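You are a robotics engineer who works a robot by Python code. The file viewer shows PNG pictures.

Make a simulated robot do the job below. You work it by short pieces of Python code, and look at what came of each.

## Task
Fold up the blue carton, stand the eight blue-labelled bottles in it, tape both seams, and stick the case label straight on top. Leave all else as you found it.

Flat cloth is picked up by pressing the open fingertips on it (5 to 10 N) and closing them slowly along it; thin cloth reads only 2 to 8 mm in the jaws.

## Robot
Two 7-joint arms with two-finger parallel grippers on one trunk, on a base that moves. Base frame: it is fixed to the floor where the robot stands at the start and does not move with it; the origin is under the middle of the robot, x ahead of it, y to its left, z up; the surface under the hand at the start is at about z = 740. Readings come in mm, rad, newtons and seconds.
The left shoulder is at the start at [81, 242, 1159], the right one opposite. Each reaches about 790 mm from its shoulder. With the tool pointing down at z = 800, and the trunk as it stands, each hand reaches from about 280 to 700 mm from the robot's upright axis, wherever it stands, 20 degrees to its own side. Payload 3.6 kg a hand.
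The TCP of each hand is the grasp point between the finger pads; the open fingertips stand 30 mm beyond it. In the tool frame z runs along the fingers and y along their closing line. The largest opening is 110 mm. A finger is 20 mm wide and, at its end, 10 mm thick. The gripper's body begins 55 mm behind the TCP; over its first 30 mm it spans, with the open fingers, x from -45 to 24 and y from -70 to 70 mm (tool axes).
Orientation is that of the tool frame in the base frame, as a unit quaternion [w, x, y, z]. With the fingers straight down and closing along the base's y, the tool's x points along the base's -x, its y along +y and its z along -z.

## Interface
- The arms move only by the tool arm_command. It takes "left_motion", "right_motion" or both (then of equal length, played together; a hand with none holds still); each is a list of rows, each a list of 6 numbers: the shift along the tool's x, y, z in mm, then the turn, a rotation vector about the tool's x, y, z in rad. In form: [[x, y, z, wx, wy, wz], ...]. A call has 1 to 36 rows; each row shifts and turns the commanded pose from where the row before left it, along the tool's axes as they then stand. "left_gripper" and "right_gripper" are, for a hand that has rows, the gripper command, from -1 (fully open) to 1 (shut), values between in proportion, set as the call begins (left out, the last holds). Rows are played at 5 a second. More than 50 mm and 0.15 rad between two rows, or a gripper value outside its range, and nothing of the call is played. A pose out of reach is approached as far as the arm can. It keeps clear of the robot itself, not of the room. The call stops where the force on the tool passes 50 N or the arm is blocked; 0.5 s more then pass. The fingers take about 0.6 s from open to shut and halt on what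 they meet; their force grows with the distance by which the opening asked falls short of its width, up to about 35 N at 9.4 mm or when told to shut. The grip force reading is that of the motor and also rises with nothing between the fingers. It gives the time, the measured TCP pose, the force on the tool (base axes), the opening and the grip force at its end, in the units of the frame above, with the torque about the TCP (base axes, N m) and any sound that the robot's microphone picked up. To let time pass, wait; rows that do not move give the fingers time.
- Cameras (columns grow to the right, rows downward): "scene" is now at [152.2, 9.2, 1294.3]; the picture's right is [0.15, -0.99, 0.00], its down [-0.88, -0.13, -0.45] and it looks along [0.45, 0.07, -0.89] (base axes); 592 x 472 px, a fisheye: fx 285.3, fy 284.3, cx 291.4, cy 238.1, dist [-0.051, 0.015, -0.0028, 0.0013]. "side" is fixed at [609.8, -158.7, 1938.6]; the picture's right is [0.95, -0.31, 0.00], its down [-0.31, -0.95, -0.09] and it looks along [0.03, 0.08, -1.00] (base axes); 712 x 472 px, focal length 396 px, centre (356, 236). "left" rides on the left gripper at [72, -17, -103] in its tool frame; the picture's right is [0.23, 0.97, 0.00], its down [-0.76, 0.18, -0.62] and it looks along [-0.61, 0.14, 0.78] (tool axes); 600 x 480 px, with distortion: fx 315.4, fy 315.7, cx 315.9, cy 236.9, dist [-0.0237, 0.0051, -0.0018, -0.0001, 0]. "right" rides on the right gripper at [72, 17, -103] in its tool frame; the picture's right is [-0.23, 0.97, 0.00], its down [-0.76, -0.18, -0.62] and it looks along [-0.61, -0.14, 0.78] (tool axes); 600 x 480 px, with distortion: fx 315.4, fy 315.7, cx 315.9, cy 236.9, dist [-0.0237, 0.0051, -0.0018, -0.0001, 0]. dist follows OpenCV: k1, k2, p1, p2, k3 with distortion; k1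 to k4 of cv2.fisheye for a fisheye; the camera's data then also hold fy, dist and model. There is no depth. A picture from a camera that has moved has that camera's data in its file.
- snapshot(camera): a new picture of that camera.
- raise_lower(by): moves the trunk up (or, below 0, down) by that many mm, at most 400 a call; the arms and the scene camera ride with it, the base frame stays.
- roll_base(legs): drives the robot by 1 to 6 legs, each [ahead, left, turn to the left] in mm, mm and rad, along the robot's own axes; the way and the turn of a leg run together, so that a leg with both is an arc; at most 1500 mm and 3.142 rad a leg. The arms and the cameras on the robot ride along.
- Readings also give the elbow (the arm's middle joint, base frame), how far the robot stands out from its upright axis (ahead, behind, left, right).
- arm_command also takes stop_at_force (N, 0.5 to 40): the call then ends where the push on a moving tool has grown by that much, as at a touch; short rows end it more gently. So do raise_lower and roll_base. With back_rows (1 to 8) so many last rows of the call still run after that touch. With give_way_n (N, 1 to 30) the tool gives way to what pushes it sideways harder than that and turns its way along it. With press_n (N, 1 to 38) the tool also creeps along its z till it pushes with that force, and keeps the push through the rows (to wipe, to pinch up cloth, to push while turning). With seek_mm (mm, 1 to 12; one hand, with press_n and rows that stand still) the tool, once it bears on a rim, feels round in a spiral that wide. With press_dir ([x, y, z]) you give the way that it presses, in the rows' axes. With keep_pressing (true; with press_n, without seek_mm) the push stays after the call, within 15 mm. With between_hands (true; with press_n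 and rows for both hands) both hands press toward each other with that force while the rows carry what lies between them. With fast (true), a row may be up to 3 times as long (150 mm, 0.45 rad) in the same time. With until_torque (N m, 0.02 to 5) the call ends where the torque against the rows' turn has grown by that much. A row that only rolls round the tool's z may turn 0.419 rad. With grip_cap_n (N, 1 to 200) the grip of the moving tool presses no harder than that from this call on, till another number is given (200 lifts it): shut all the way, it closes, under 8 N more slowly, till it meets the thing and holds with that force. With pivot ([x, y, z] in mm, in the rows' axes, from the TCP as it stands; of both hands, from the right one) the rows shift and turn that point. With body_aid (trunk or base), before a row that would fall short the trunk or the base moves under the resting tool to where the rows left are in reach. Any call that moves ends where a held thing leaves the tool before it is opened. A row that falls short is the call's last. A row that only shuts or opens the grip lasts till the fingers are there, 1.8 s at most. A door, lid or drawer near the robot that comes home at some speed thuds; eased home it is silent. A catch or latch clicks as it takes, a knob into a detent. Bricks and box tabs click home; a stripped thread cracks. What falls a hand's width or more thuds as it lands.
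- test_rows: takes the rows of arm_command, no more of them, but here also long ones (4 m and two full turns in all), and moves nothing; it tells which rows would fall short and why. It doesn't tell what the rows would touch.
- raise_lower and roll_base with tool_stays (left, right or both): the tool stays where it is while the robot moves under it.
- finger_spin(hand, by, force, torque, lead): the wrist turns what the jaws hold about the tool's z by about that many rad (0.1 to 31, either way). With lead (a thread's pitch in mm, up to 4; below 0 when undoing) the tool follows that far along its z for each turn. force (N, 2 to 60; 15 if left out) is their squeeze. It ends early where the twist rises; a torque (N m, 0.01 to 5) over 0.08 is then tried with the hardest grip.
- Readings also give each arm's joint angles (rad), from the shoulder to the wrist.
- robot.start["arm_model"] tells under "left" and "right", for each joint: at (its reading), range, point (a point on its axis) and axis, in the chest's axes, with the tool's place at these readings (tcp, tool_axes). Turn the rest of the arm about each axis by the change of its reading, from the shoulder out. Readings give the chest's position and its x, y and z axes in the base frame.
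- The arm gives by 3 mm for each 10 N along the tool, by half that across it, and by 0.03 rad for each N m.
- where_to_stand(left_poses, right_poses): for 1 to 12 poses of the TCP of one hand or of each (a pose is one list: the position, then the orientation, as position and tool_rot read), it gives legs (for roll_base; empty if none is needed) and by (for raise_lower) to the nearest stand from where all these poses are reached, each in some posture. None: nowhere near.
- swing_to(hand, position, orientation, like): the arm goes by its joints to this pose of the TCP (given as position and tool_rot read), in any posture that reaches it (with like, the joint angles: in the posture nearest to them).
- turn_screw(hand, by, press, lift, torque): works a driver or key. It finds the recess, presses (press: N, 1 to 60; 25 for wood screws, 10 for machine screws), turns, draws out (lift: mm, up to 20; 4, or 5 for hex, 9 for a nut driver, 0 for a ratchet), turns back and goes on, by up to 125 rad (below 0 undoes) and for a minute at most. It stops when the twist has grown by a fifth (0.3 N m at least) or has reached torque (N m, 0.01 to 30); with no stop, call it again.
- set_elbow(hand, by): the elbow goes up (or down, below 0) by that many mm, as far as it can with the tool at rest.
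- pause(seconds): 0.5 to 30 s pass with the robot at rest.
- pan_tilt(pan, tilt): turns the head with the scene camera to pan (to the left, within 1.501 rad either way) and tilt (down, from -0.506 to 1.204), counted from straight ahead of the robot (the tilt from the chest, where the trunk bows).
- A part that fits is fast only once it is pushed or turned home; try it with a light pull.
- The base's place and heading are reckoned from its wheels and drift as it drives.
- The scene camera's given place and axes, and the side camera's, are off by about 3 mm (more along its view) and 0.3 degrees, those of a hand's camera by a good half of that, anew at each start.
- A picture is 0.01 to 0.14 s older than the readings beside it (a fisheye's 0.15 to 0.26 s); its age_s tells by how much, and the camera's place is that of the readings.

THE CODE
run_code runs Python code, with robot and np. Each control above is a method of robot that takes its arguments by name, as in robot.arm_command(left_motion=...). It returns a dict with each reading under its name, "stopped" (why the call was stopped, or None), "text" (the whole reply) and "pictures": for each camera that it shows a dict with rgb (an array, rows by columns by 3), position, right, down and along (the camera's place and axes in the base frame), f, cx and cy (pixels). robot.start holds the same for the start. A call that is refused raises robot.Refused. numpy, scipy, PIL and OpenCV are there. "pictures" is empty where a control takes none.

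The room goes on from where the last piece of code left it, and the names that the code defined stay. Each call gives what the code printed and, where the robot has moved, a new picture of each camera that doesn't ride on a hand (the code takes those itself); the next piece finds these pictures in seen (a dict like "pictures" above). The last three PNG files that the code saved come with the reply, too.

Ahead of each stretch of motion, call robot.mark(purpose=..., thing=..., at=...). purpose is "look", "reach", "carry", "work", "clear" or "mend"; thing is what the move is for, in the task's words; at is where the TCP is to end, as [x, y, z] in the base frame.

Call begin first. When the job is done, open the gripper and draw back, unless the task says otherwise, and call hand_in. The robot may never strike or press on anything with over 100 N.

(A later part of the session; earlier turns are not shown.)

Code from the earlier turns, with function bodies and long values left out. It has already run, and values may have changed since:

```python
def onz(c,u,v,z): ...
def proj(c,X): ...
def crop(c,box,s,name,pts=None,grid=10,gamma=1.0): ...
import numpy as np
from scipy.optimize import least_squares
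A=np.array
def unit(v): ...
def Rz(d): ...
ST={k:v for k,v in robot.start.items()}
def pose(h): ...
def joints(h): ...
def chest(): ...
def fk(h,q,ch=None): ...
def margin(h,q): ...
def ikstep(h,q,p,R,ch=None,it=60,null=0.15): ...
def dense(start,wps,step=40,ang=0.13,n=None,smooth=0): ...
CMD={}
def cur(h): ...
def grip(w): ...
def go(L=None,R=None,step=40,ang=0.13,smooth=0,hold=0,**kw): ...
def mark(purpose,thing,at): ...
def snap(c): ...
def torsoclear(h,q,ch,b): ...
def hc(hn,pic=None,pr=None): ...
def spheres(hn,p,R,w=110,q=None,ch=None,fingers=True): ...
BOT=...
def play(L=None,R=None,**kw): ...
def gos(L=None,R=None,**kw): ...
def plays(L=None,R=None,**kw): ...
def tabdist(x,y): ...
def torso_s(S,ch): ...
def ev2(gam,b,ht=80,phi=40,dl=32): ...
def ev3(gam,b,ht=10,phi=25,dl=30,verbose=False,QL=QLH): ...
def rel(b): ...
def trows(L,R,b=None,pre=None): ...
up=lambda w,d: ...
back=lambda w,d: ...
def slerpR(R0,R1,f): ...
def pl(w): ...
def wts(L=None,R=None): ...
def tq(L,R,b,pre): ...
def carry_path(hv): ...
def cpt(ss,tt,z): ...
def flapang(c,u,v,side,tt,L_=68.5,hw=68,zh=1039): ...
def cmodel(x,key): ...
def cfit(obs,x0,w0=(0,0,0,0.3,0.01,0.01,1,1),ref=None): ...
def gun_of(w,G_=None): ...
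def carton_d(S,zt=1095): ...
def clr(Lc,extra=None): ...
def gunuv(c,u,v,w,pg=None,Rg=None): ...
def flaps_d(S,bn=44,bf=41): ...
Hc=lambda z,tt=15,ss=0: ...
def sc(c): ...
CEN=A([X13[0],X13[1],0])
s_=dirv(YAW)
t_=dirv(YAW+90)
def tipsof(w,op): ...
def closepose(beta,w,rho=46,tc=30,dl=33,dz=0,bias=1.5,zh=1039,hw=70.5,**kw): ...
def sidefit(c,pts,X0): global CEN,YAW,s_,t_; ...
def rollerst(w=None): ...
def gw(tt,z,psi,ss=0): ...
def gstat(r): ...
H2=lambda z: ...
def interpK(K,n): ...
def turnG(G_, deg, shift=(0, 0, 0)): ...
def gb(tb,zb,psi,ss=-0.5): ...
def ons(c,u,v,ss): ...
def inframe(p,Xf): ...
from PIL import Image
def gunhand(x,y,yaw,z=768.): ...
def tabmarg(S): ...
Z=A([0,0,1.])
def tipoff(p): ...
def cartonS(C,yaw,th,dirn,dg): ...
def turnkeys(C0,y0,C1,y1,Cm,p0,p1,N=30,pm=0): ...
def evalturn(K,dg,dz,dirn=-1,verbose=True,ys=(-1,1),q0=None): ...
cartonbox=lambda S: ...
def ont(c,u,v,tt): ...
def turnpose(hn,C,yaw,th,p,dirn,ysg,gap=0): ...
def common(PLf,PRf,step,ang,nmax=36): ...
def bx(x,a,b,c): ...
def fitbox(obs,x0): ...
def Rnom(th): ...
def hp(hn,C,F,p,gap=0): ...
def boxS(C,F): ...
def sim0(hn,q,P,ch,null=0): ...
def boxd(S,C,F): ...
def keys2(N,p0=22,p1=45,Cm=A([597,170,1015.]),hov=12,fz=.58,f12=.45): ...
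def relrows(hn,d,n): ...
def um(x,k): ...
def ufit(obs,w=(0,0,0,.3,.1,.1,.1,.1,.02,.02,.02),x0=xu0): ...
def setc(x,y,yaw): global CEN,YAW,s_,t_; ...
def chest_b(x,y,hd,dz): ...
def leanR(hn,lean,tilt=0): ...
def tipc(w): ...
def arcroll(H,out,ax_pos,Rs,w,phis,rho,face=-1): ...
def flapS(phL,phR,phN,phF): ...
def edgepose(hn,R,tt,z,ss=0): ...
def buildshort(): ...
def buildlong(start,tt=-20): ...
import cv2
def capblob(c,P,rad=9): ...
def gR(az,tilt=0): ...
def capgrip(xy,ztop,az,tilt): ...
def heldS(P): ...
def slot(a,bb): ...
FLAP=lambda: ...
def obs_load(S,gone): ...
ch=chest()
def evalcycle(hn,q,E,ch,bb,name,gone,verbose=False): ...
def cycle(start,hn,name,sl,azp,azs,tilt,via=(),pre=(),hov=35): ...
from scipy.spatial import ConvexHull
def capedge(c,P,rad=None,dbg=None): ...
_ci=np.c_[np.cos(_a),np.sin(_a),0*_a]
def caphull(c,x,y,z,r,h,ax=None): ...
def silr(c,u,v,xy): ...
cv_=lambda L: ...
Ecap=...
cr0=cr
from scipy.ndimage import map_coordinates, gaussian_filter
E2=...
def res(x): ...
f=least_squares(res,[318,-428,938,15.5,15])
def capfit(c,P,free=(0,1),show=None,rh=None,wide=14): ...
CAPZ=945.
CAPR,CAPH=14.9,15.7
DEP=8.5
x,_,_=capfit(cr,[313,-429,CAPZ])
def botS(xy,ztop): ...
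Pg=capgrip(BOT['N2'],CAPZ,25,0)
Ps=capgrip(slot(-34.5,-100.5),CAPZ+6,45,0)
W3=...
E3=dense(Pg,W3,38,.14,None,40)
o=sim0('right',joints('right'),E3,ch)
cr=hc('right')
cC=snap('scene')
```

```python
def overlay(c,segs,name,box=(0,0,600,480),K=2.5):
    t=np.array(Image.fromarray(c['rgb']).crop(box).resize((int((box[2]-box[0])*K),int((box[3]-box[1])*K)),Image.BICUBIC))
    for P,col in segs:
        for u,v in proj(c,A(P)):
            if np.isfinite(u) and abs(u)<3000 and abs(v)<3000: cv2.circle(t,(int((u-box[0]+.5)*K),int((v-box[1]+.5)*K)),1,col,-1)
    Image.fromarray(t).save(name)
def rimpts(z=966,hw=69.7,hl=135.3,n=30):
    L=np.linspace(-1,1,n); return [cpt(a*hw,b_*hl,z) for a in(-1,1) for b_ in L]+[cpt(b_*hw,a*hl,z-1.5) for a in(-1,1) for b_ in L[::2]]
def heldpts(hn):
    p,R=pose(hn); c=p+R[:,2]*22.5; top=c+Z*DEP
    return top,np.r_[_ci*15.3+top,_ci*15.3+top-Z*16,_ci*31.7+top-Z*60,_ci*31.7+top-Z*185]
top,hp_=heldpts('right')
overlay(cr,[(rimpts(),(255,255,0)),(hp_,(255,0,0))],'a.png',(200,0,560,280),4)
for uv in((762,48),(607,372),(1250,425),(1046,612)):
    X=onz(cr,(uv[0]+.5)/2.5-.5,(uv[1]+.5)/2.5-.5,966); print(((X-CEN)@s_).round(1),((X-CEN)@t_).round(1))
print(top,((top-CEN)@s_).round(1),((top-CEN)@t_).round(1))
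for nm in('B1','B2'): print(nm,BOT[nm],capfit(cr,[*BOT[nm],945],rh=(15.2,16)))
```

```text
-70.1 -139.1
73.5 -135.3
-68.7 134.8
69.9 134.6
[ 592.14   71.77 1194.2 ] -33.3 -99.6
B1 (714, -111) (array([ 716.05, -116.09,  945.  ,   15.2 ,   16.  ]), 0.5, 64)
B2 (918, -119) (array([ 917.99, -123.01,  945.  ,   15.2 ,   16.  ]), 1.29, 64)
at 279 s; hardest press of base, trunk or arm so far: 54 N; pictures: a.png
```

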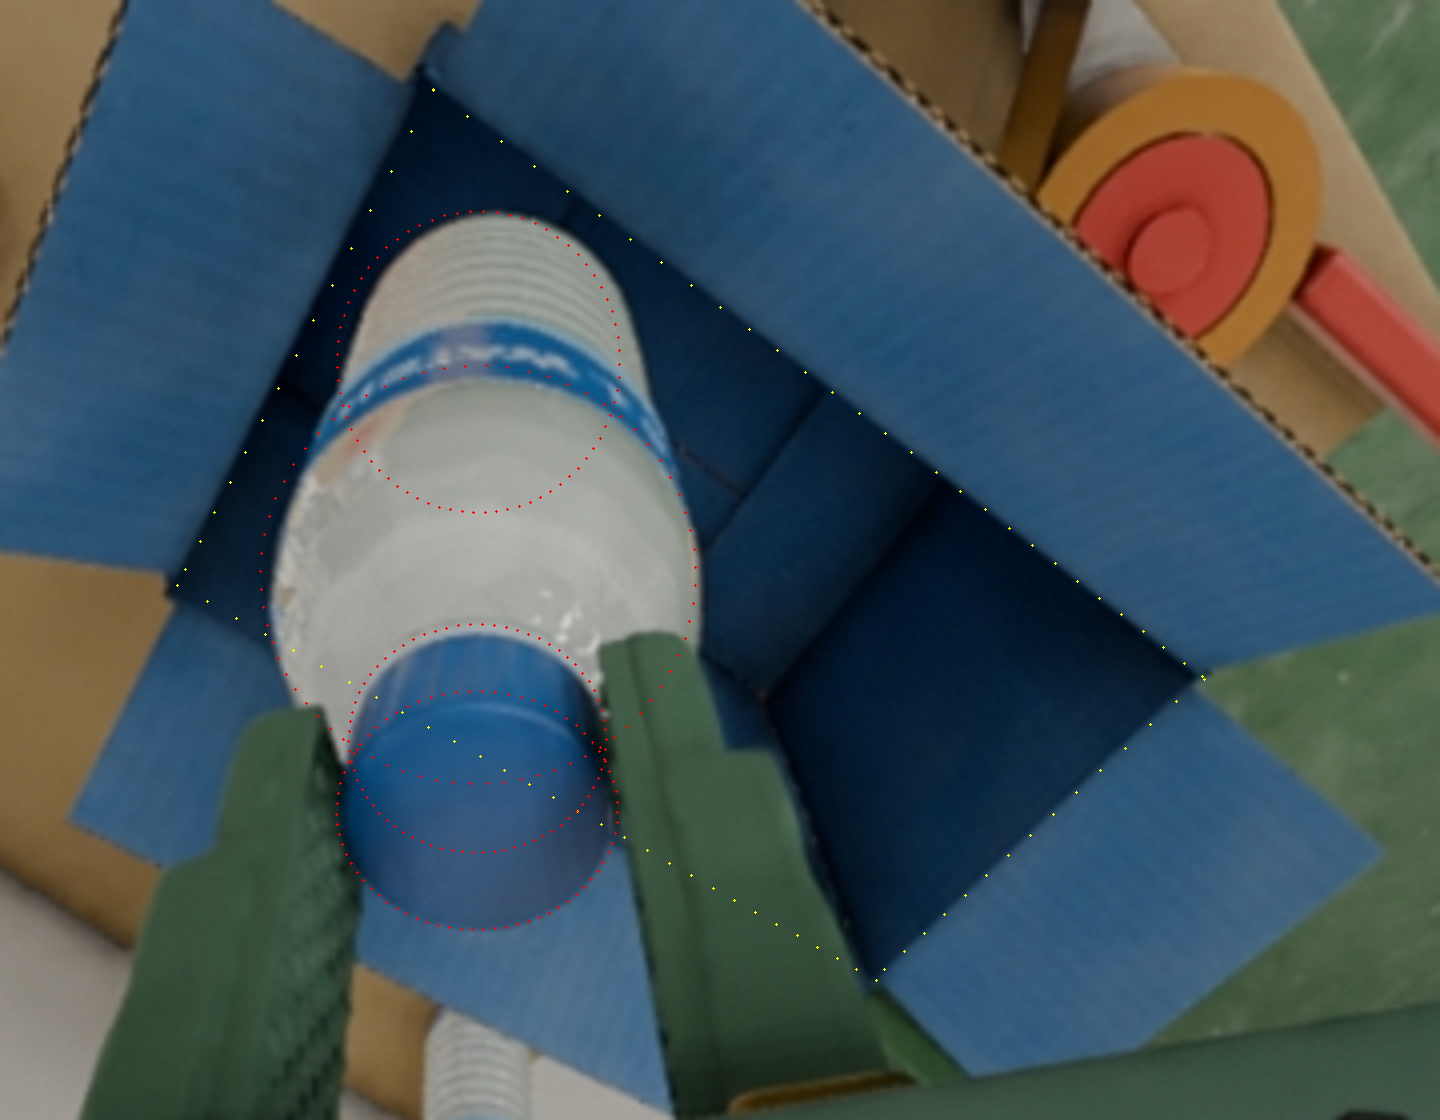

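```python
setc(626.9,170.2,-0.7)
CMD.clear()
Ps=capgrip(slot(-34.3,-100.5),CAPZ+6,45,0)
r=gos(R=[up(Ps,205),up(Ps,7)],step=24)
if not r['stopped'] and r['right_force'][2]<-2:
    r=go(R=[up(Ps,-6)],step=4,stop_at_force=4)
    print('cap top',heldpts('right')[0])
cr=hc('right'); overlay(cr,[(rimpts(),(255,255,0))],'a.png',K=2)
```

```text
test 10 rows: every row is in reach
t 281.3 stopped: None right joints allow a turn about the tool's z of: [2.618, -3.84] hardest press of base, trunk or arm so far: 54 N stops so far: 2, the hardest at 52 N
  right [591.4, 70.2, 973.0] F [-1.0, -0.5, -4.7] T [-0.02, 0.03, -0.02] open 30.4 34.9 q [ 1.32  0.02 -1.35  1.15  1.82 -1.97  0.9 ]
   err right [0.03 0.07 1.  ] 0.009
t 282.5 stopped: stopped in row 3 (right hand): the force on the tool changed by as much as was asked; the commanded pose now lies on the row's line, as far along as the tool got right joints allow a turn about the tool's z of: [2.618, -3.84] hardest press of base, trunk or arm so far: 54 N stops so far: 2, the hardest at 52 N stopped in row 3 (right hand): the force on the tool changed by as much as was asked; the commanded pose now lies on the row's line, as far along as the tool got
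  right [591.5, 70.3, 968.1] F [-0.2, 0.1, -4.1] T [-0.03, -0.01, -0.01] open 30.1 34.8 q [ 1.31  0.02 -1.35  1.14  1.81 -1.96  0.9 ]
   err right [0.13 0.17 9.1 ] 0.011
cap top [591.51  70.5  954.1 ]
at 283 s; hardest press of base, trunk or arm so far: 54 N; pictures: scene, side, a.png
```

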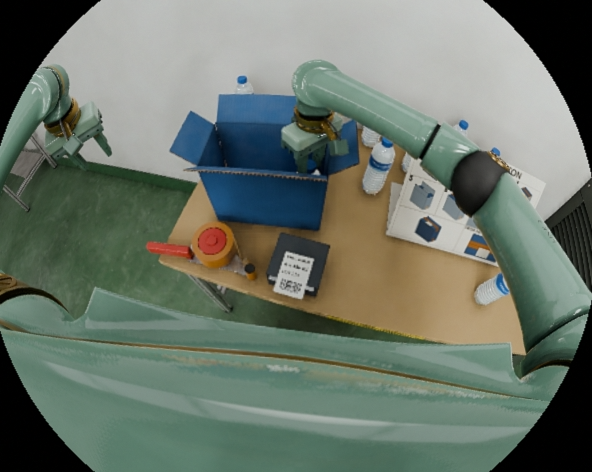

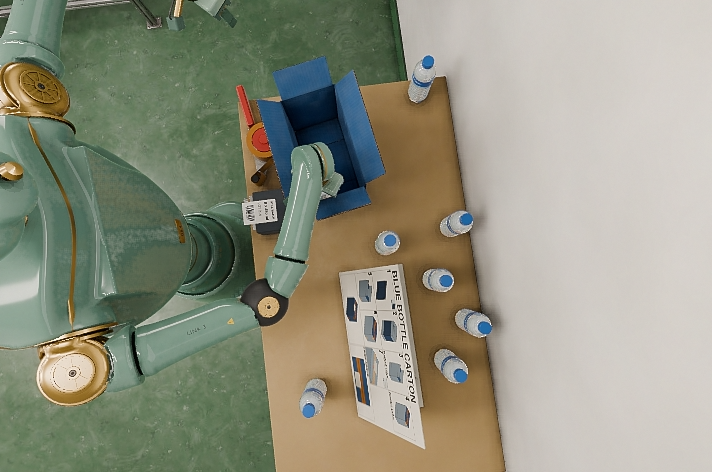

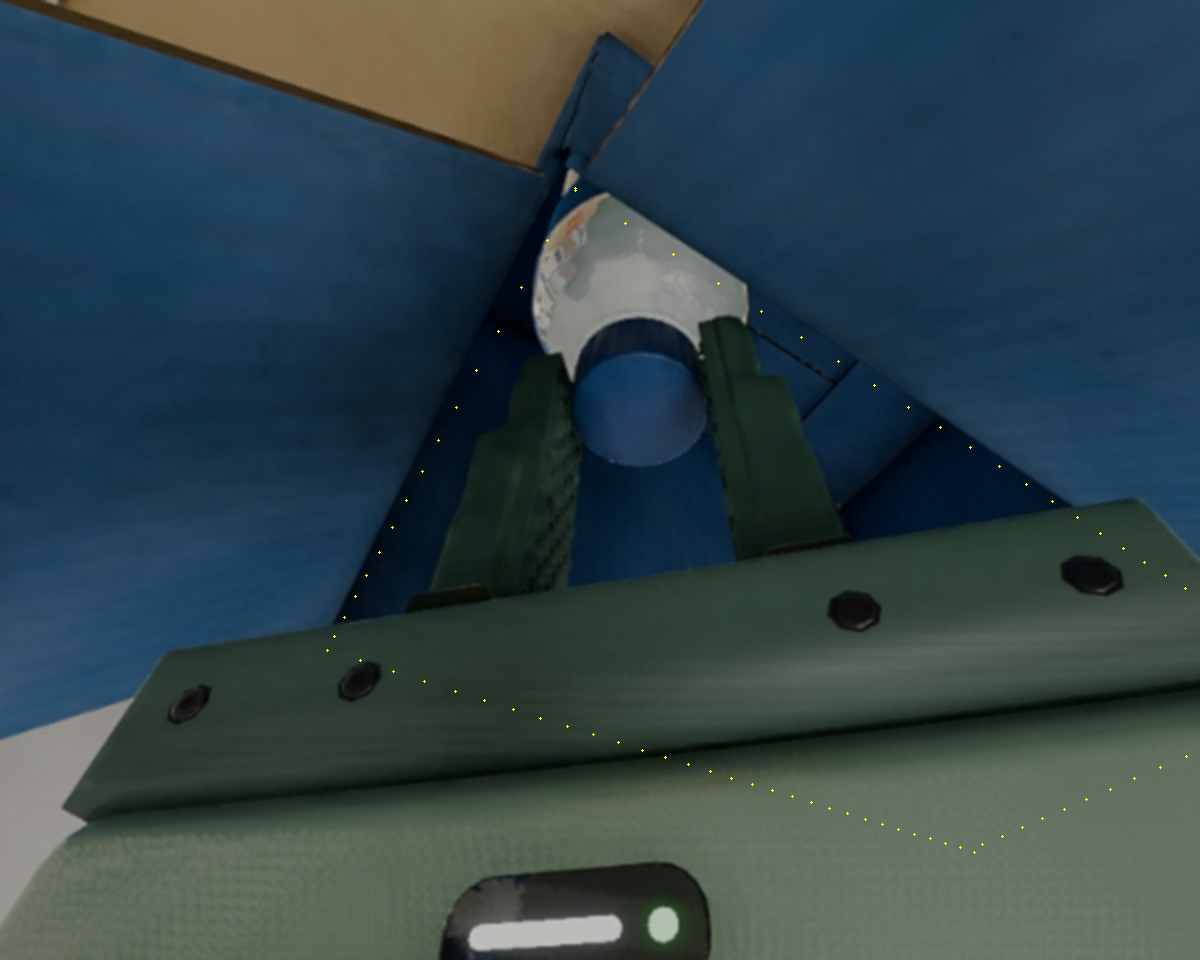

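```python
gone=['N2']; PLACED=[(-34.3,-100.5,953)]
def placedS(): return np.concatenate([botS(slot(a,bb),z) for a,bb,z in PLACED])
def reach_cap(hn,name,az,tilt,pre=(),release=True,hov=32,run=True,other=None):
    CMD.pop(hn,None); p_,R_=pose(hn); Pg=capgrip(BOT[name],CAPZ,az,tilt)
    E=[]
    if release: p_=p_-Z*1.5; E=[(p_,R_)]*3; W=[(np.r_[p_[:2],1015],R_),(np.r_[p_[:2],1078]+unit(np.r_[Pg[0][:2]-p_[:2],0])*18,R_)]
    else: W=[]
    W+=list(pre)+[up(Pg,hov+45),up(Pg,hov)]
    E+=dense((p_,R_),W,45,.14,None,35)
    ch=chest(); bb=ST['robot x, y, heading']; o=sim0(hn,joints(hn),E,ch); D={}
    for i,(pp,x) in enumerate(zip(E,o)):
        for k,v in obs_load(spheres(hn,*pp,42,x[0],ch),gone).items():
            if i>(4 if release else -1) and v<D.get(k,(1e9,))[0]: D[k]=(round(v),i)
    tc=min(torsoclear(hn,x[0],ch,bb) for x in o); err=max(x[1] for x in o)
    print(len(E),'rows; margins',A([margin(hn,x[0]) for x in o]).min(0),'torso',round(tc),'err %.1f'%err,{k:v for k,v in D.items() if v[0]<30})
    if not run: return E
    assert tc>75 and err<1 and min(v[0] for v in D.values())>3
    mark('reach','blue-labelled bottle',Pg[0])
    kw={hn[0].upper():E,hn[0]+'g':grip(42)}
    r=plays(**kw)
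    c=hc(hn); x,e,n=capfit(c,[*BOT[name],CAPZ],rh=(15.0,15.8),show='a.png'); print('cap',x[:2],'was',BOT[name],e,n)
    return x
x=reach_cap('right','N1',25,7,pre=[(A([500,-110,1085.]),gR(38,4))])
```

```text
19 rows; margins [1.46 0.42 1.22 0.32 0.67 0.69 1.72] torso 151 err 0.1 {'N1': (22, 18)}
test 19 rows: every row is in reach
t 286.9 stopped: None right joints allow a turn about the tool's z of: [2.793, -3.142] hardest press of base, trunk or arm so far: 54 N stops so far: 2, the hardest at 52 N
  right [392.3, -447.1, 993.4] F [0.2, 1.1, 0.3] T [-0.01, -0.01, -0.02] open 41.8 0.1 q [ 1.04  1.72 -1.28  1.96  1.93 -1.33  0.14]
   err right [1.79 1.06 2.57] 0.010
cap [ 394.1 -449.1] was (393, -447) 0.26 61
at 287 s; hardest press of base, trunk or arm so far: 54 N; pictures: scene, side, a.png
```

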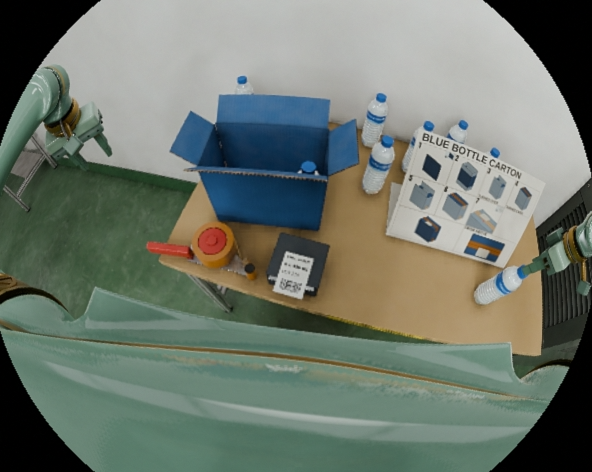

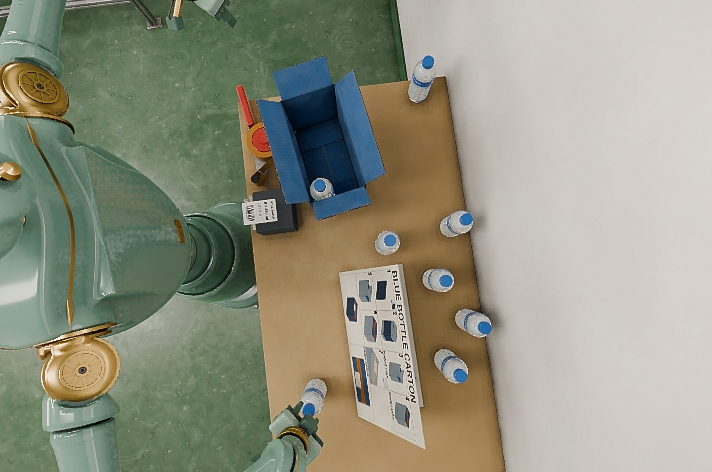

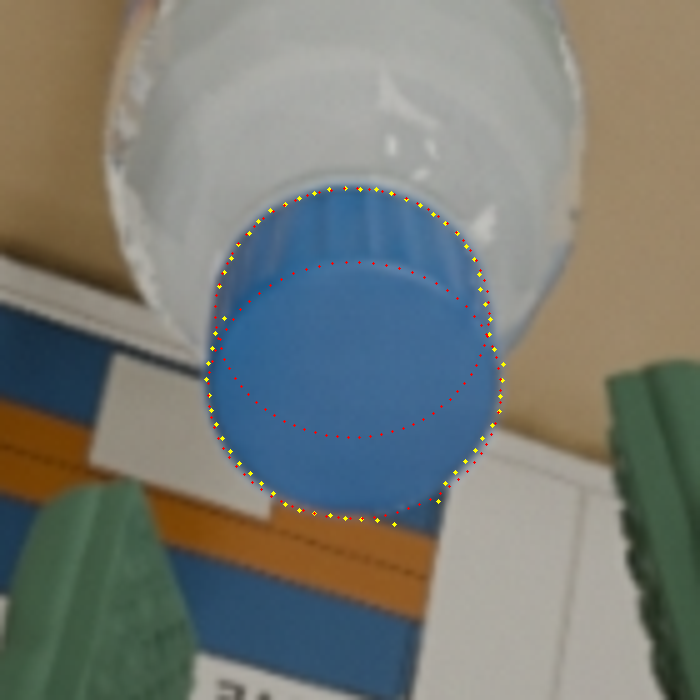

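```python
def take_carry(hn,name,xy,az,tilt,sl,azs,via,run=True,top=292,low=245):
    global HELD
    BOT[name]=tuple(xy); CMD.pop(hn,None); Pg=capgrip(xy,CAPZ,az,tilt); K=hn[0].upper()
    zt=953 if abs(sl[1])>60 else 949.5
    Ps=capgrip(slot(*sl),zt,azs,tilt)
    E2=dense(pose(hn),[up(Pg,20),Pg],13,.1)
    W3=[up(Pg,22)]+[capgrip(v[:2],v[2],az+(azs-az)*v[3],tilt) for v in via]+[up(Ps,top),up(Ps,low)]
    E3=dense(Pg,W3,38,.14,None,40); E4=dense(E3[-1],[Ps],24,.1)
    ch=chest(); bb=ST['robot x, y, heading']; o=sim0(hn,joints(hn),E2+E3+E4,ch); D={}; Db={}
    for i,(pp,x) in enumerate(zip(E2+E3+E4,o)):
        for k,v in obs_load(spheres(hn,*pp,42 if i<len(E2) else 31,x[0],ch),gone+[name]).items():
            if v<D.get(k,(1e9,))[0]: D[k]=(round(v),i)
        if len(E2)<i<len(E2)+len(E3):
            for k,v in obs_load(heldS(pp),gone+[name,'table']).items():
                if v<Db.get(k,(1e9,))[0]: Db[k]=(round(v),i)
    tc=min(torsoclear(hn,x[0],ch,bb) for x in o); err=max(x[1] for x in o)
    print(len(E2),len(E3),'rows; margins',A([margin(hn,x[0]) for x in o]).min(0),'torso',round(tc),'err %.1f'%err,'arm',{k:v for k,v in D.items() if v[0]<30},'bottle',{k:v for k,v in Db.items() if v[0]<40})
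    if not run: return
    assert tc>75 and err<1 and min(v[0] for v in D.values())>2 and min(v[0] for v in Db.values())>12
    t=play(**{K:E2+E3+E4},test=True); assert 'every row is in reach' in t['text']
    r=play(**{K:E2},quiet=True); assert not r['stopped']
    print('at cap',pose(hn)[0]-Pg[0],r[hn+'_force'])
    mark('carry','blue-labelled bottle',Ps[0])
    r=play(**{K:[Pg]*4+E3,hn[0]+'g':1}); gone.append(name); HELD=(hn,sl,azs,tilt,zt)
    c=hc(hn); top_,hp_=heldpts(hn)
    overlay(c,[(rimpts(),(255,255,0)),(hp_,(255,0,0))]+[(_ci*15+np.r_[slot(a,b_),z],(0,255,0)) for a,b_,z in PLACED],'a.png',(140,0,520,300),3.5)
    return c
cr=take_carry('right','N1',x[:2],25,7,(-34.3,-33.5),35,[(415,-360,1005,.15),(470,-180,1125,.55),(535,-20,1245,.85)])
```

```text
3 21 rows; margins [1.06 0.23 1.2  0.28 0.27 0.54 1.48] torso 124 err 0.2 arm {'flap': (9, 34)} bottle {'flap': (24, 17)}
test 35 rows: every row is in reach
at cap [-0.01 -2.04 -1.63] [-0.5, 0.4, -0.5]
t 293.8 stopped: None right joints allow a turn about the tool's z of: [2.094, -4.538] hardest press of base, trunk or arm so far: 54 N stops so far: 2, the hardest at 52 N
  right [590.7, 134.0, 1210.8] F [1.0, 0.8, -5.1] T [-0.03, 0.0, 0.02] open 30.4 35.4 q [ 1.83 -0.14 -1.31  1.    2.29 -2.18  1.27]
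   err right [ 0.75 -1.55  2.47] 0.008
at 294 s; hardest press of base, trunk or arm so far: 54 N; pictures: scene, side, a.png
```

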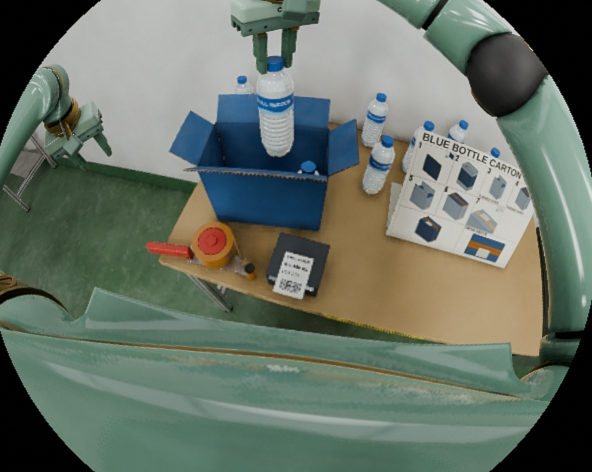

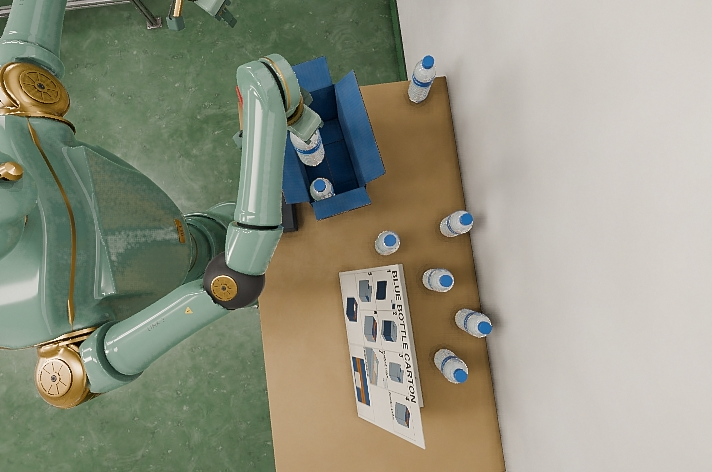

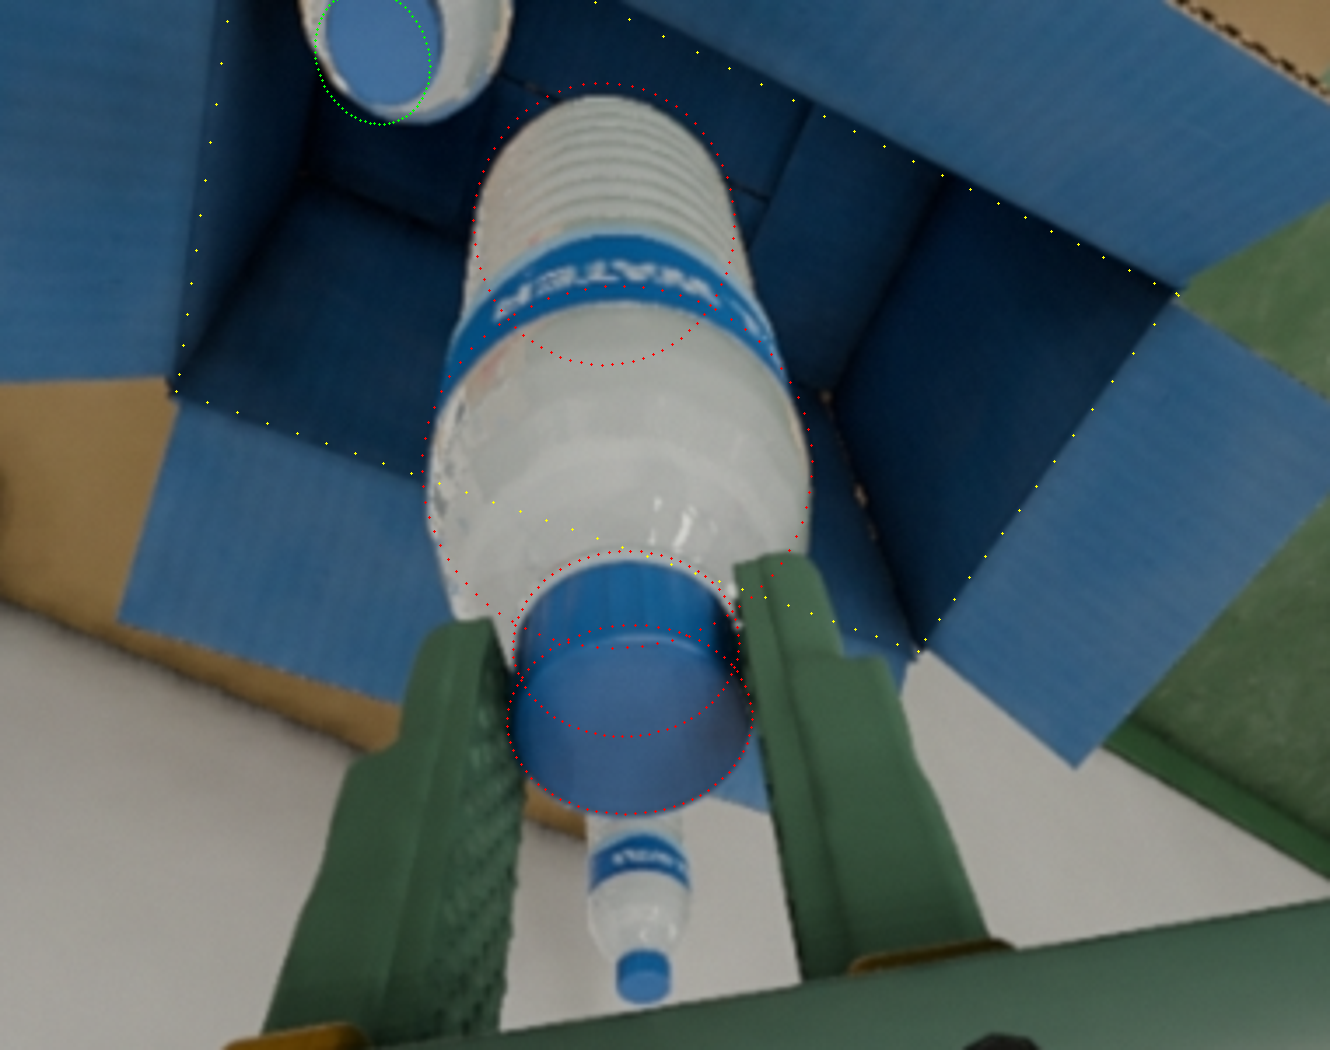

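```python
def insert(feel=True,sl=None,dz=0):
    hn,sl0,azs,tilt,zt=HELD; sl=sl or sl0; K=hn[0].upper(); CMD.pop(hn,None)
    Ps=capgrip(slot(*sl),zt+dz,azs,tilt); f0=ST[hn+'_force'][2]
    if feel:
        r=gos(**{K:[up(Ps,205),up(Ps,6)]},step=24)
        if not r['stopped'] and r[hn+'_force'][2]<-2: r=go(**{K:[up(Ps,-7)]},step=4,stop_at_force=4)
    else:
        E=dense(cur(hn),[up(Ps,205),up(Ps,24)],24,.1)+[up(Ps,10),up(Ps,3),up(Ps,-1.0)]
        r=plays(**{K:E})
    top=heldpts(hn)[0]; print('cap top',top,((top-CEN)@s_).round(1),((top-CEN)@t_).round(1))
    PLACED.append((sl[0],sl[1],float(top[2])))
    c=hc(hn); overlay(c,[(rimpts(),(255,255,0))],'a.png',K=2); return r
r=insert()
```

```text
test 11 rows: every row is in reach
t 296.6 stopped: None right joints allow a turn about the tool's z of: [1.92, -4.014] hardest press of base, trunk or arm so far: 54 N stops so far: 2, the hardest at 52 N
  right [588.8, 134.4, 969.3] F [-0.3, 0.5, -3.8] T [-0.03, 0.01, 0.01] open 30.4 35.2 q [ 1.34 -0.11 -1.41  1.07  1.69 -1.77  1.05]
   err right [-1.15 -1.15 -0.03] 0.005
t 297.9 stopped: stopped in row 4 (right hand): the force on the tool changed by as much as was asked; the commanded pose now lies on the row's line, as far along as the tool got right joints allow a turn about the tool's z of: [1.92, -4.014] hardest press of base, trunk or arm so far: 54 N stops so far: 2, the hardest at 52 N stopped in row 4 (right hand): the force on the tool changed by as much as was asked; the commanded pose now lies on the row's line, as far along as the tool got
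  right [590.3, 135.2, 961.1] F [-0.4, 0.5, -4.8] T [-0.01, 0.01, -0.02] open 30.4 34.8 q [ 1.32 -0.11 -1.42  1.06  1.67 -1.75  1.04]
   err right [ 0.35 -0.35  4.77] 0.005
cap top [592.51 136.85 947.27] -34.0 -33.8
at 298 s; hardest press of base, trunk or arm so far: 54 N; pictures: scene, side, a.png
```

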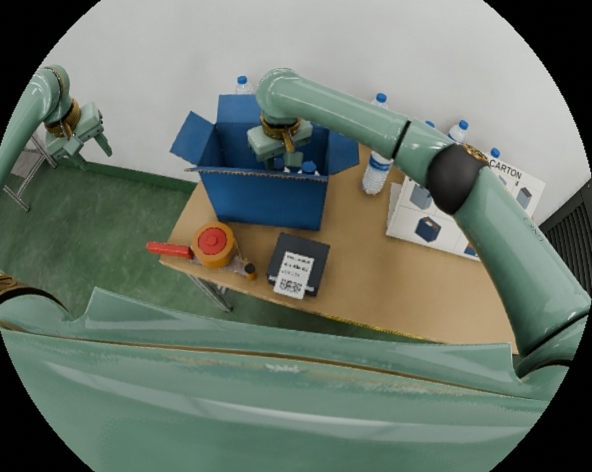

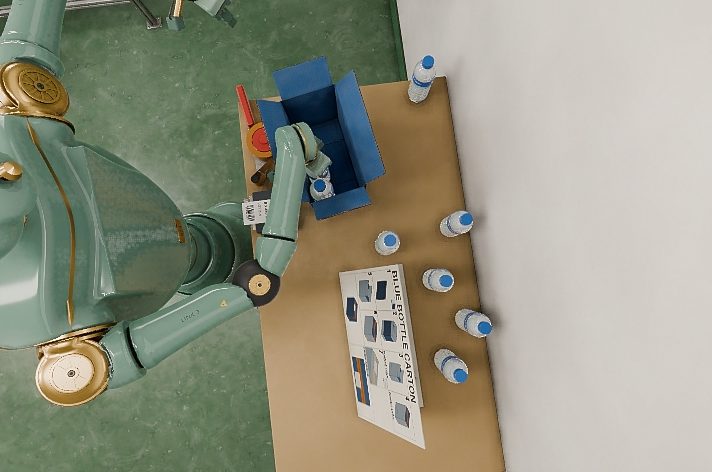

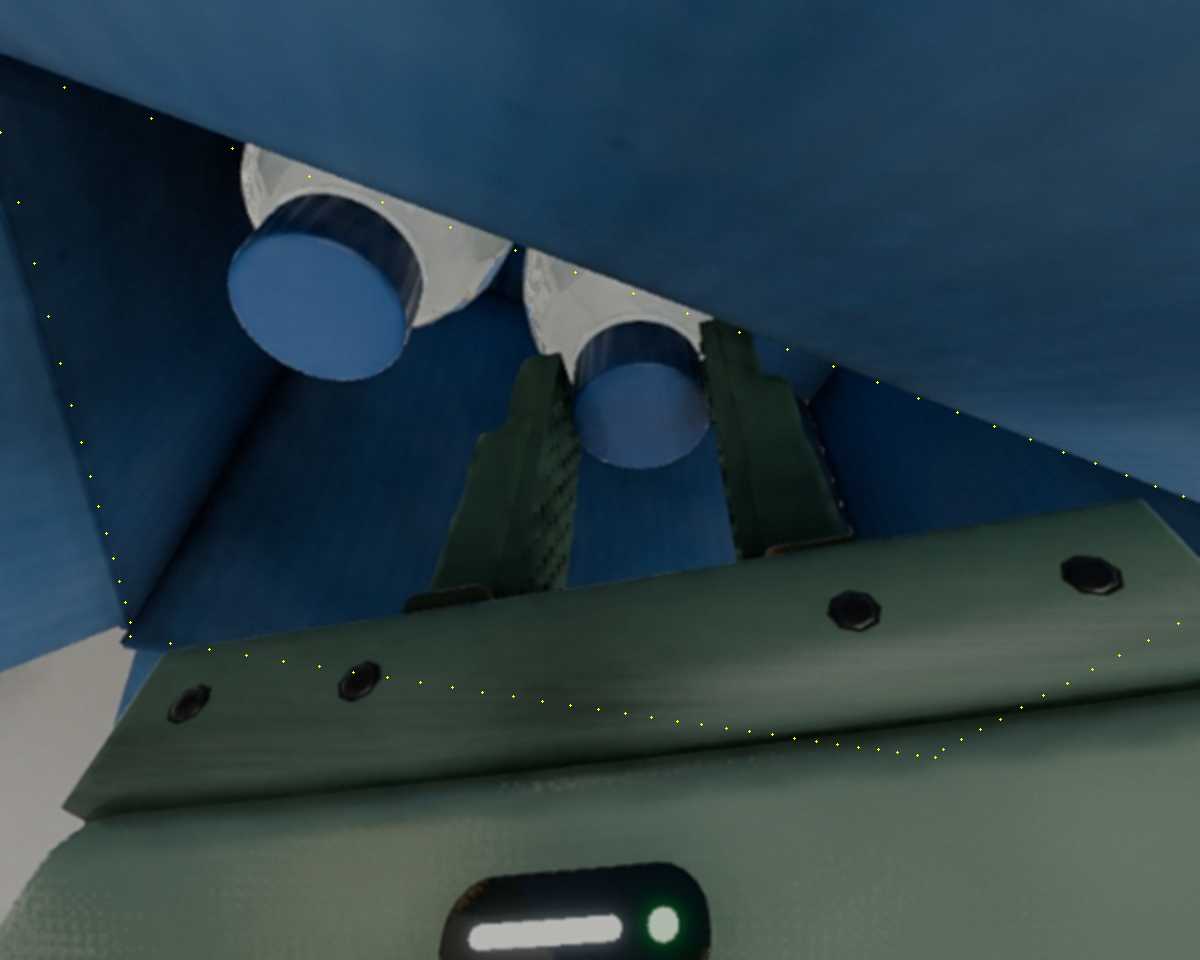

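```python
BOT['B1']=(715,-114.5); BOT['B2']=(918,-122)
def moved(P,b0,b1):
    R=Rz(np.degrees(b1[2]-b0[2])); return R@(P[0]-A([b0[0],b0[1],0]))+A([b1[0],b1[1],0]),R@P[1]
def cyc(start,hn,name,sl,az,azs,tilt,via,pre,release=True):
    p_,R_=start; Pg=capgrip(BOT[name],CAPZ,az,tilt); Ps=capgrip(slot(*sl),951,azs,tilt)
    W=[(np.r_[p_[:2],1015],R_),(np.r_[p_[:2],1078]+unit(np.r_[Pg[0][:2]-p_[:2],0])*18,R_)] if release else []
    E1=dense(start,W+list(pre)+[up(Pg,77),up(Pg,32)],45,.14,None,35); E2=dense(E1[-1],[Pg],13,.1)
    E3=dense(Pg,[up(Pg,22)]+[capgrip(v[:2],v[2],az+(azs-az)*v[3],tilt) for v in via]+[up(Ps,292),up(Ps,245)],38,.14,None,40)
    return E1,E2,E3,dense(E3[-1],[Ps],24,.1)
DZ=96.5; b0=ST['robot x, y, heading']
SL=(115,160,np.radians(-55)); chL=chest_b(*SL,DZ)
print('left shoulder',fk('left',joints('left'),chL)[2][1])
for azF,azFs,azB,azBs in((0,-45,-40,-45),(0,45,-20,-45)):
    q=joints('left'); P=moved(pose('left'),b0,SL); g=list(gone); print('start',P[0])
    E=cyc(P,'left','FL',(34.3,100.5),azF,azFs,13,[(930,305,1020,.1),(830,295,1180,.5),(745,282,1245,.85)],[],False); q,P=evalcycle('left',q,E,chL,SL,'FL',g); g.append('FL')
    E=cyc(P,'left','B1',(34.3,-100.5),azB,azBs,0,[(716,-112,1130,.1),(700,-65,1240,.5)],[]); q,P=evalcycle('left',q,E,chL,SL,'B1',g); g.append('B1')
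PRw=(A([450,-280,1090.]),gR(15,6))
p_,R_=pose('right'); Ew=dense((p_,R_),[(np.r_[p_[:2],1015],R_),(np.r_[p_[:2],1078]+A([-6,-17,0]),R_),PRw],45,.14,None,35)
qw=sim0('right',joints('right'),Ew,chest())[-1][0]; print(qw)
for hd in(55,65):
    SR=(62,-160,np.radians(hd)); chR=chest_b(*SR,DZ); print('SR',hd,'right shoulder',fk('right',qw,chR)[2][1],tabdist(*SR[:2])[0])
    q=qw; P=moved(PRw,b0,SR); g=gone+['FL','B1']; print('start',P[0]); first=True
    for name,sl,az,azs,tilt,via,pre in(('B3',(-34.3,100.5),15,45,0,[(805,-215,1020,.1),(740,-70,1170,.4),(665,60,1245,.7)],[]),
        ('B2',(34.3,33.5),10,35,16,[(890,-100,1020,.1),(800,0,1170,.4),(735,90,1245,.7)],[]),
        ('B4',(34.3,-33.5),-10,35,10,[(855,-340,1010,.1),(790,-140,1140,.4),(715,10,1245,.75)],[(A([760,-100,1085.]),gR(20,10))]),
        ('B5',(-34.3,33.5),-20,35,0,[(795,-430,1000,.1),(805,-260,1080,.3),(760,-90,1180,.55),(680,40,1245,.8)],[(A([740,-150,1085.]),gR(15,5))])):
        E=cyc(P,'right',name,sl,az,azs,tilt,via,pre,not first); first=False; q,P=evalcycle('right',q,E,chR,SR,name,g); g.append(name)
```

```text
left shoulder [ 342.75  256.48 1257.35]
start [ 699.7    90.61 1094.2 ]
FL [9, 3, 14, 11] err 0.2 mm [1.34 0.06 0.99 0.18 0.19 0.87 1.23] q4min 0.70 jump 0.41 torso 219 arm {'flap': (1, 36)} bottle {'flap': (9, 21)}
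     pick [ 0.65  1.22 -0.32  0.7   1.57 -1.53  0.71] [ 629.  353. 1173.] place [ 0.95  2.07 -1.57  2.26  1.46 -0.79  0.74] [ 525.  498. 1337.]
B1 [12, 3, 13, 11] err 1.2 mm [0.71 0.34 0.77 0.18 0.02 0.06 1.03] q4min 1.14 jump 0.40 torso 224 arm {'card': (16, 14), 'flap': (4, 38)} bottle {'card': (28, 17), 'flap': (22, 23)}
     pick [ 1.01  0.53 -0.62  1.14  1.61 -2.23  1.31] [ 595.  146. 1108.] place [ 1.56  1.33 -1.8   1.96  1.87 -1.53  1.27] [ 643.  345. 1241.]
start [ 699.7    90.61 1094.2 ]
FL [9, 3, 14, 11] err 0.2 mm [1.31 0.02 1.55 0.17 0.24 0.87 0.3 ] q4min 0.70 jump 0.41 torso 215 arm {'flap': (7, 35)} bottle {'flap': (9, 21)}
     pick [ 0.65  1.22 -0.32  0.7   1.57 -1.53  0.71] [ 629.  353. 1173.] place [ 0.38  1.95 -1.01  2.27  1.51 -1.13  2.7 ] [ 580.  438. 1352.]
B1 [12, 3, 13, 11] err 56.5 mm [0.02 0.02 1.62 0.18 0.06 0.86 0.38] q4min 1.16 jump 0.45 torso 215 arm {'card': (11, 14), 'flap': (4, 38)} bottle {'card': (28, 17), 'flap': (22, 23)}
     pick [-1.13  2.55  0.58  1.16  2.53 -1.1   1.2 ] [ 624.  137. 1326.] place [-0.95  1.94  0.57  1.96  1.9  -1.22  1.19] [ 647.  319. 1301.]
[ 1.42  1.32 -1.23  2.2   2.17 -1.96  1.2 ]
SR 55 right shoulder [ 289.42 -256.25 1257.34] 236.65208928303568
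start [ 553.2   -37.39 1090.  ]
B3 [9, 3, 20, 11] err 42.2 mm [1.03 0.37 1.17 0.28 0.15 0.12 1.16] q4min 0.31 jump 1.01 torso 162 arm {'card': (27, 5), 'flap': (4, 42)} bottle {'card': (24, 15), 'flap': (-9, 21)}
     pick [ 1.16  1.46 -1.38  1.12  2.1  -1.51  0.78] [ 574. -384. 1232.] place [ 1.27  0.02 -0.39  0.52  0.99 -1.99  1.01] [ 457.   -9. 1163.]
B2 [15, 3, 16, 11] err 1321.5 mm [0.02 0.02 0.02 0.02 0.02 0.02 0.02] q4min 0.05 jump 3.92 torso 164 arm {'table': (-15, 4), 'wall': (39, 14), 'card': (-31, 11), 'flap': (9, 7)} bottle {'flap': (-4, 26)}
     pick [ 2.95  2.55  2.55  0.05  2.84 -2.84 -1.02] [ 392. -391.  994.] place [ 2.95  2.55  2.41  0.05  2.84 -2.84 -1.99] [ 388. -392.  993.]
B4 [18, 3, 19, 11] err 887.9 mm [0.02 0.02 0.02 0.02 0.02 0.02 0.5 ] q4min 0.05 jump 0.15 torso 192 arm {'table': (-14, 50), 'wall': (28, 20), 'card': (-31, 9), 'flap': (10, 49)} bottle {'flap': (21, 33)}
     pick [ 2.95  2.55  2.55  0.05  2.84 -2.84 -0.49] [ 392. -391.  994.] place [ 2.95  2.55  2.4   0.05  2.84 -2.84 -1.95] [ 388. -392.  993.]
B5 [18, 3, 24, 11] err 926.2 mm [0.02 0.02 0.02 0.02 0.02 0.02 0.37] q4min 0.05 jump 0.16 torso 191 arm {'table': (-15, 40), 'card': (-31, 9), 'flap': (9, 55)} bottle {'card': (31, 31), 'flap': (9, 36)}
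     pick [ 2.95  2.55  2.55  0.05  2.84 -2.84 -0.31] [ 392. -391.  994.] place [ 2.95  2.55  2.3   0.05  2.84 -2.84 -2.05] [ 385. -393.  992.]
SR 65 right shoulder [ 302.68 -215.3  1257.34] 236.65208928303568
start [ 524.45   46.04 1090.  ]
B3 [11, 3, 20, 11] err 0.2 mm [0.97 0.7  0.91 0.32 0.02 0.02 0.95] q4min 0.61 jump 0.21 torso 213 arm {'card': (29, 5), 'flap': (4, 44)} bottle {'card': (24, 17), 'flap': (-9, 23)}
     pick [ 1.25  1.73 -1.66  1.2   2.2  -1.34  0.67] [ 578. -365. 1263.] place [ 1.27  0.43 -0.99  0.79  1.67 -1.95  1.24] [ 517.   -8. 1161.]
B2 [15, 3, 16, 11] err 0.2 mm [1.3  0.86 1.59 0.76 0.55 0.14 1.03] q4min 0.80 jump 0.17 torso 217 arm {'wall': (39, 14), 'flap': (9, 7)} bottle {'flap': (-4, 26)}
     pick [ 0.8   1.28 -0.73  0.8   1.68 -1.37  0.81] [ 605. -260. 1189.] place [ 0.91  0.68 -0.63  1.34  1.35 -1.94  1.44] [ 554. -110. 1103.]
B4 [18, 3, 19, 11] err 0.2 mm [0.15 0.13 0.92 0.78 0.18 0.54 1.28] q4min 0.87 jump 0.43 torso 242 arm {'wall': (28, 20), 'flap': (10, 49)} bottle {'flap': (21, 33)}
     pick [ 0.78  1.75 -1.64  0.87  2.62 -1.    0.46] [ 578. -365. 1277.] place [-1.01  2.4   0.37  1.51  2.14 -0.8   1.2 ] [ 581.  -97. 1342.]
B5 [18, 3, 24, 11] err 31.1 mm [0.02 0.02 0.54 0.7  0.02 0.94 1.54] q4min 1.01 jump 0.24 torso 249 arm {'flap': (9, 55)} bottle {'card': (31, 31), 'flap': (9, 36)}
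     pick [ 1.05  1.96 -2.03  1.01  2.76 -1.1   0.46] [ 537. -419. 1301.] place [-1.13  2.55  0.59  1.26  2.47 -1.09  1.19] [ 559.  -48. 1326.]
at 298 s; hardest press of base, trunk or arm so far: 54 N; pictures: none, as the robot has not moved
```

```python
import itertools, time
def vias(name,sl):
    xy=A(BOT[name],float); S=slot(*sl)
    mid={'B4':[(838,-290,1030),(795,-130,1175)],'B5':[(800,-425,1000),(808,-270,1065),(775,-125,1180)],'B3':[(808,-215,1025),(770,-125,1175)],'B2':[(890,-105,1025),(825,-50,1185)],'FL':[(935,303,1025),(850,290,1180)],'B1':[(719,-116,1120),(716,-100,1215)]}[name]
    ent={'B4':(735,-50),'B5':(725,-50),'B3':(725,-45),'B2':(765,20),'FL':(775,282),'B1':(695,-45)}[name]
    V=[np.r_[m,0] for m in mid]+[np.r_[ent,1248,0]]
    L=np.cumsum([np.linalg.norm(b_[:2]-a[:2]) for a,b_ in zip([np.r_[xy,0,0]]+V,V+[np.r_[S,0,0]])])
    return [(v[0],v[1],v[2],l/L[-1]) for v,l in zip(V,L)]
def fast(hn,q,Es,ch):
    P=sum(Es,[]); Q=[]; e=0
    for p,R in P:
        q,ep,er=ikstep(hn,q,p,R,ch,it=14,null=0); Q.append(q); e=max(e,ep)
        if ep>3: return None
    Q=A(Q); m=A([margin(hn,x) for x in Q]).min(0); m[3]=min(2.51-Q[:,3].max()+.12,Q[:,3].min()-.35)
    return Q,m.min(),np.abs(np.diff(Q,axis=0)).max(),np.abs(np.diff(Q,axis=0)).sum()
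t0=time.time(); resL=[]
for SL in((135,230,-45),(120,200,-45),(140,270,-40),(125,230,-50),(110,230,-50)):
    SLr=(SL[0],SL[1],np.radians(SL[2])); chL=chest_b(*SLr,DZ); sh=fk('left',joints('left'),chL)[2][1]
    tF=int(np.ceil(np.degrees(np.arcsin(max(0,np.hypot(*(A(BOT['FL'])-sh[:2]))-572)/212)))); tB=int(np.ceil(np.degrees(np.arcsin(max(0,np.hypot(*(A(BOT['B1'])-sh[:2]))-555)/212))))
    for azFs,azBs,slB in itertools.product((-45,45),(-45,45),((-34.3,100.5),)):
        P=moved(pose('left'),b0,SLr)
        E=cyc(P,'left','FL',(34.3,100.5),-5,azFs,tF,vias('FL',(34.3,100.5)),[],False); a=fast('left',joints('left'),E,chL)
        if a is None: continue
        E=cyc(E[3][-1],'left','B1',slB,-52,azBs,tB,vias('B1',slB),[]); c=fast('left',a[0][-1],E,chL)
        if c is None: print(SL,azFs,azBs,'B1 fails'); continue
        print(SL,sh[:2].round(),'tilts',tF,tB,azFs,azBs,'marg %.2f %.2f jump %.2f %.2f travel %.0f'%(a[1],c[1],a[2],c[2],a[3]+c[3]),c[0][-1])
print(time.time()-t0)
```

```text
(135, 230, -45) -45 -45 B1 fails
(135, 230, -45) -45 45 B1 fails
(120, 200, -45) -45 -45 B1 fails
(120, 200, -45) -45 45 B1 fails
(140, 270, -40) -45 -45 B1 fails
(140, 270, -40) -45 45 B1 fails
(125, 230, -50) -45 -45 B1 fails
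(125, 230, -50) -45 45 B1 fails
(110, 230, -50) -45 -45 B1 fails
(110, 230, -50) -45 45 B1 fails
1.4002768993377686
at 298 s; hardest press of base, trunk or arm so far: 54 N; pictures: none, as the robot has not moved
```

```python
SLr=(135,230,np.radians(-45)); chL=chest_b(*SLr,DZ); P=moved(pose('left'),b0,SLr); g=list(gone)
print(P[0],joints('left'))
E=cyc(P,'left','FL',(34.3,100.5),-5,-45,14,vias('FL',(34.3,100.5)),[],False)
def trace(hn,q,Es,ch,k=2):
    P=sum(Es,[]); o=sim0(hn,q,P,ch)
    for i,(pp,x) in enumerate(zip(P,o)):
        if i%k==0 or i==len(P)-1: print('   ',i,pp[0].round(),x[0],'%.1f'%x[1],fk(hn,x[0],ch)[2][3].round())
    return o[-1][0],P[-1]
q,P=trace('left',joints('left'),E,chL,3)
E=cyc(P,'left','B1',(-34.3,100.5),-52,-45,14,vias('B1',(-34.3,100.5)),[]); print(); q,P=trace('left',q,E,chL,3)
```

```text
[ 722.86  263.2  1094.2 ] [ 0.59  1.35 -0.3   2.08  2.08 -2.22  1.97]
    0 [ 762.  271. 1084.] [ 0.58  1.29 -0.27  1.93  2.01 -2.22  1.84] 0.1 [ 602.  526. 1187.]
    3 [ 880.  293. 1054.] [ 0.76  1.02 -0.21  1.39  1.66 -2.21  1.38] 0.1 [ 618.  461. 1143.]
    6 [956. 307. 990.] [ 0.99  0.85 -0.26  0.8   1.23 -1.82  0.85] 0.1 [ 634.  396. 1148.]
    9 [956. 307. 958.] [ 0.97  0.83 -0.28  0.73  1.18 -1.71  0.78] 0.2 [ 632.  392. 1140.]
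    12 [ 917.  302. 1061.] [ 0.89  0.94 -0.17  1.17  1.52 -2.19  1.11] 0.0 [ 628.  431. 1147.]
    15 [ 863.  294. 1160.] [ 1.    1.1  -0.26  1.45  2.05 -2.59  1.49] 0.0 [ 632.  463. 1188.]
    18 [ 790.  287. 1242.] [ 1.36  1.29 -0.62  1.68  2.59 -2.76  1.76] 0.1 [ 625.  500. 1250.]
    21 [ 687.  277. 1257.] [ 1.45  1.42 -0.68  2.04  2.84 -2.68  1.81] 0.0 [ 606.  533. 1266.]
    24 [ 659.  274. 1187.] [ 1.08  1.62 -0.57  2.25  2.41 -2.08  1.37] 0.0 [ 574.  575. 1277.]
    27 [ 659.  274. 1120.] [ 1.    1.7  -0.78  2.32  2.1  -1.71  1.18] 0.0 [ 560.  588. 1287.]
    30 [ 659.  274. 1053.] [ 0.92  1.7  -0.96  2.33  1.81 -1.46  1.13] 0.0 [ 563.  586. 1281.]
    33 [659. 274. 987.] [ 0.83  1.64 -1.1   2.29  1.54 -1.28  1.12] 0.0 [ 573.  576. 1262.]
    34 [659. 274. 964.] [ 0.79  1.61 -1.14  2.26  1.46 -1.23  1.13] 0.0 [ 577.  572. 1254.]

    0 [ 659.  273. 1009.] [ 0.86  1.65 -1.06  2.31  1.63 -1.34  1.12] 0.0 [ 571.  579. 1268.]
    3 [ 669.  196. 1071.] [ 1.01  1.34 -0.86  2.2   1.92 -1.87  1.37] 0.0 [ 614.  515. 1216.]
    6 [ 688.   64. 1056.] [ 1.16  0.86 -0.95  1.83  1.84 -2.07  1.43] 0.0 [ 642.  378. 1165.]
    9 [ 706.  -67. 1040.] [ 1.27  0.43 -0.96  1.26  1.62 -2.01  1.19] 0.1 [ 615.  244. 1160.]
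    12 [ 712. -110.  980.] [ 1.25  0.25 -0.97  0.92  1.4  -1.75  0.94] 0.1 [ 584.  198. 1149.]
    15 [ 712. -110.  996.] [ 1.27  0.25 -0.96  0.94  1.43 -1.8   0.96] 0.0 [ 587.  197. 1155.]
    18 [ 715. -111. 1109.] [ 1.45  0.25 -0.91  0.96  1.64 -2.09  1.11] 0.0 [ 596.  187. 1210.]
    21 [ 711.  -92. 1218.] [ 1.64  0.26 -0.9   0.95  1.91 -2.38  1.3 ] 0.0 [ 601.  188. 1270.]
    24 [ 680.   -4. 1261.] [ 1.73  0.57 -1.03  1.43  2.4  -2.57  1.74] 0.1 [ 641.  275. 1290.]
    27 [ 645.  104. 1259.] [ 1.78  0.92 -1.1   1.89  2.63 -2.52  1.91] 0.0 [ 653.  384. 1296.]
    30 [ 610.  212. 1257.] [ 1.87  1.27 -1.09  2.21  2.82 -2.5   1.95] 0.0 [ 627.  490. 1295.]
    33 [ 590.  275. 1209.] [ 1.99  1.58 -1.29  2.44  2.68 -2.27  1.72] 0.0 [ 579.  570. 1273.]
    36 [ 590.  275. 1143.] [ 1.88  1.68 -1.45  2.49  2.31 -1.98  1.53] 14.7 [ 561.  589. 1260.]
    39 [ 590.  275. 1076.] [ 1.77  1.72 -1.66  2.49  1.92 -1.73  1.41] 29.6 [ 551.  598. 1253.]
    42 [ 590.  275. 1009.] [ 1.65  1.69 -1.86  2.49  1.55 -1.49  1.37] 21.6 [ 558.  592. 1249.]
    44 [590. 275. 964.] [ 1.57  1.63 -1.98  2.49  1.32 -1.33  1.38] 0.0 [ 570.  580. 1245.]
at 298 s; hardest press of base, trunk or arm so far: 54 N; pictures: none, as the robot has not moved
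```

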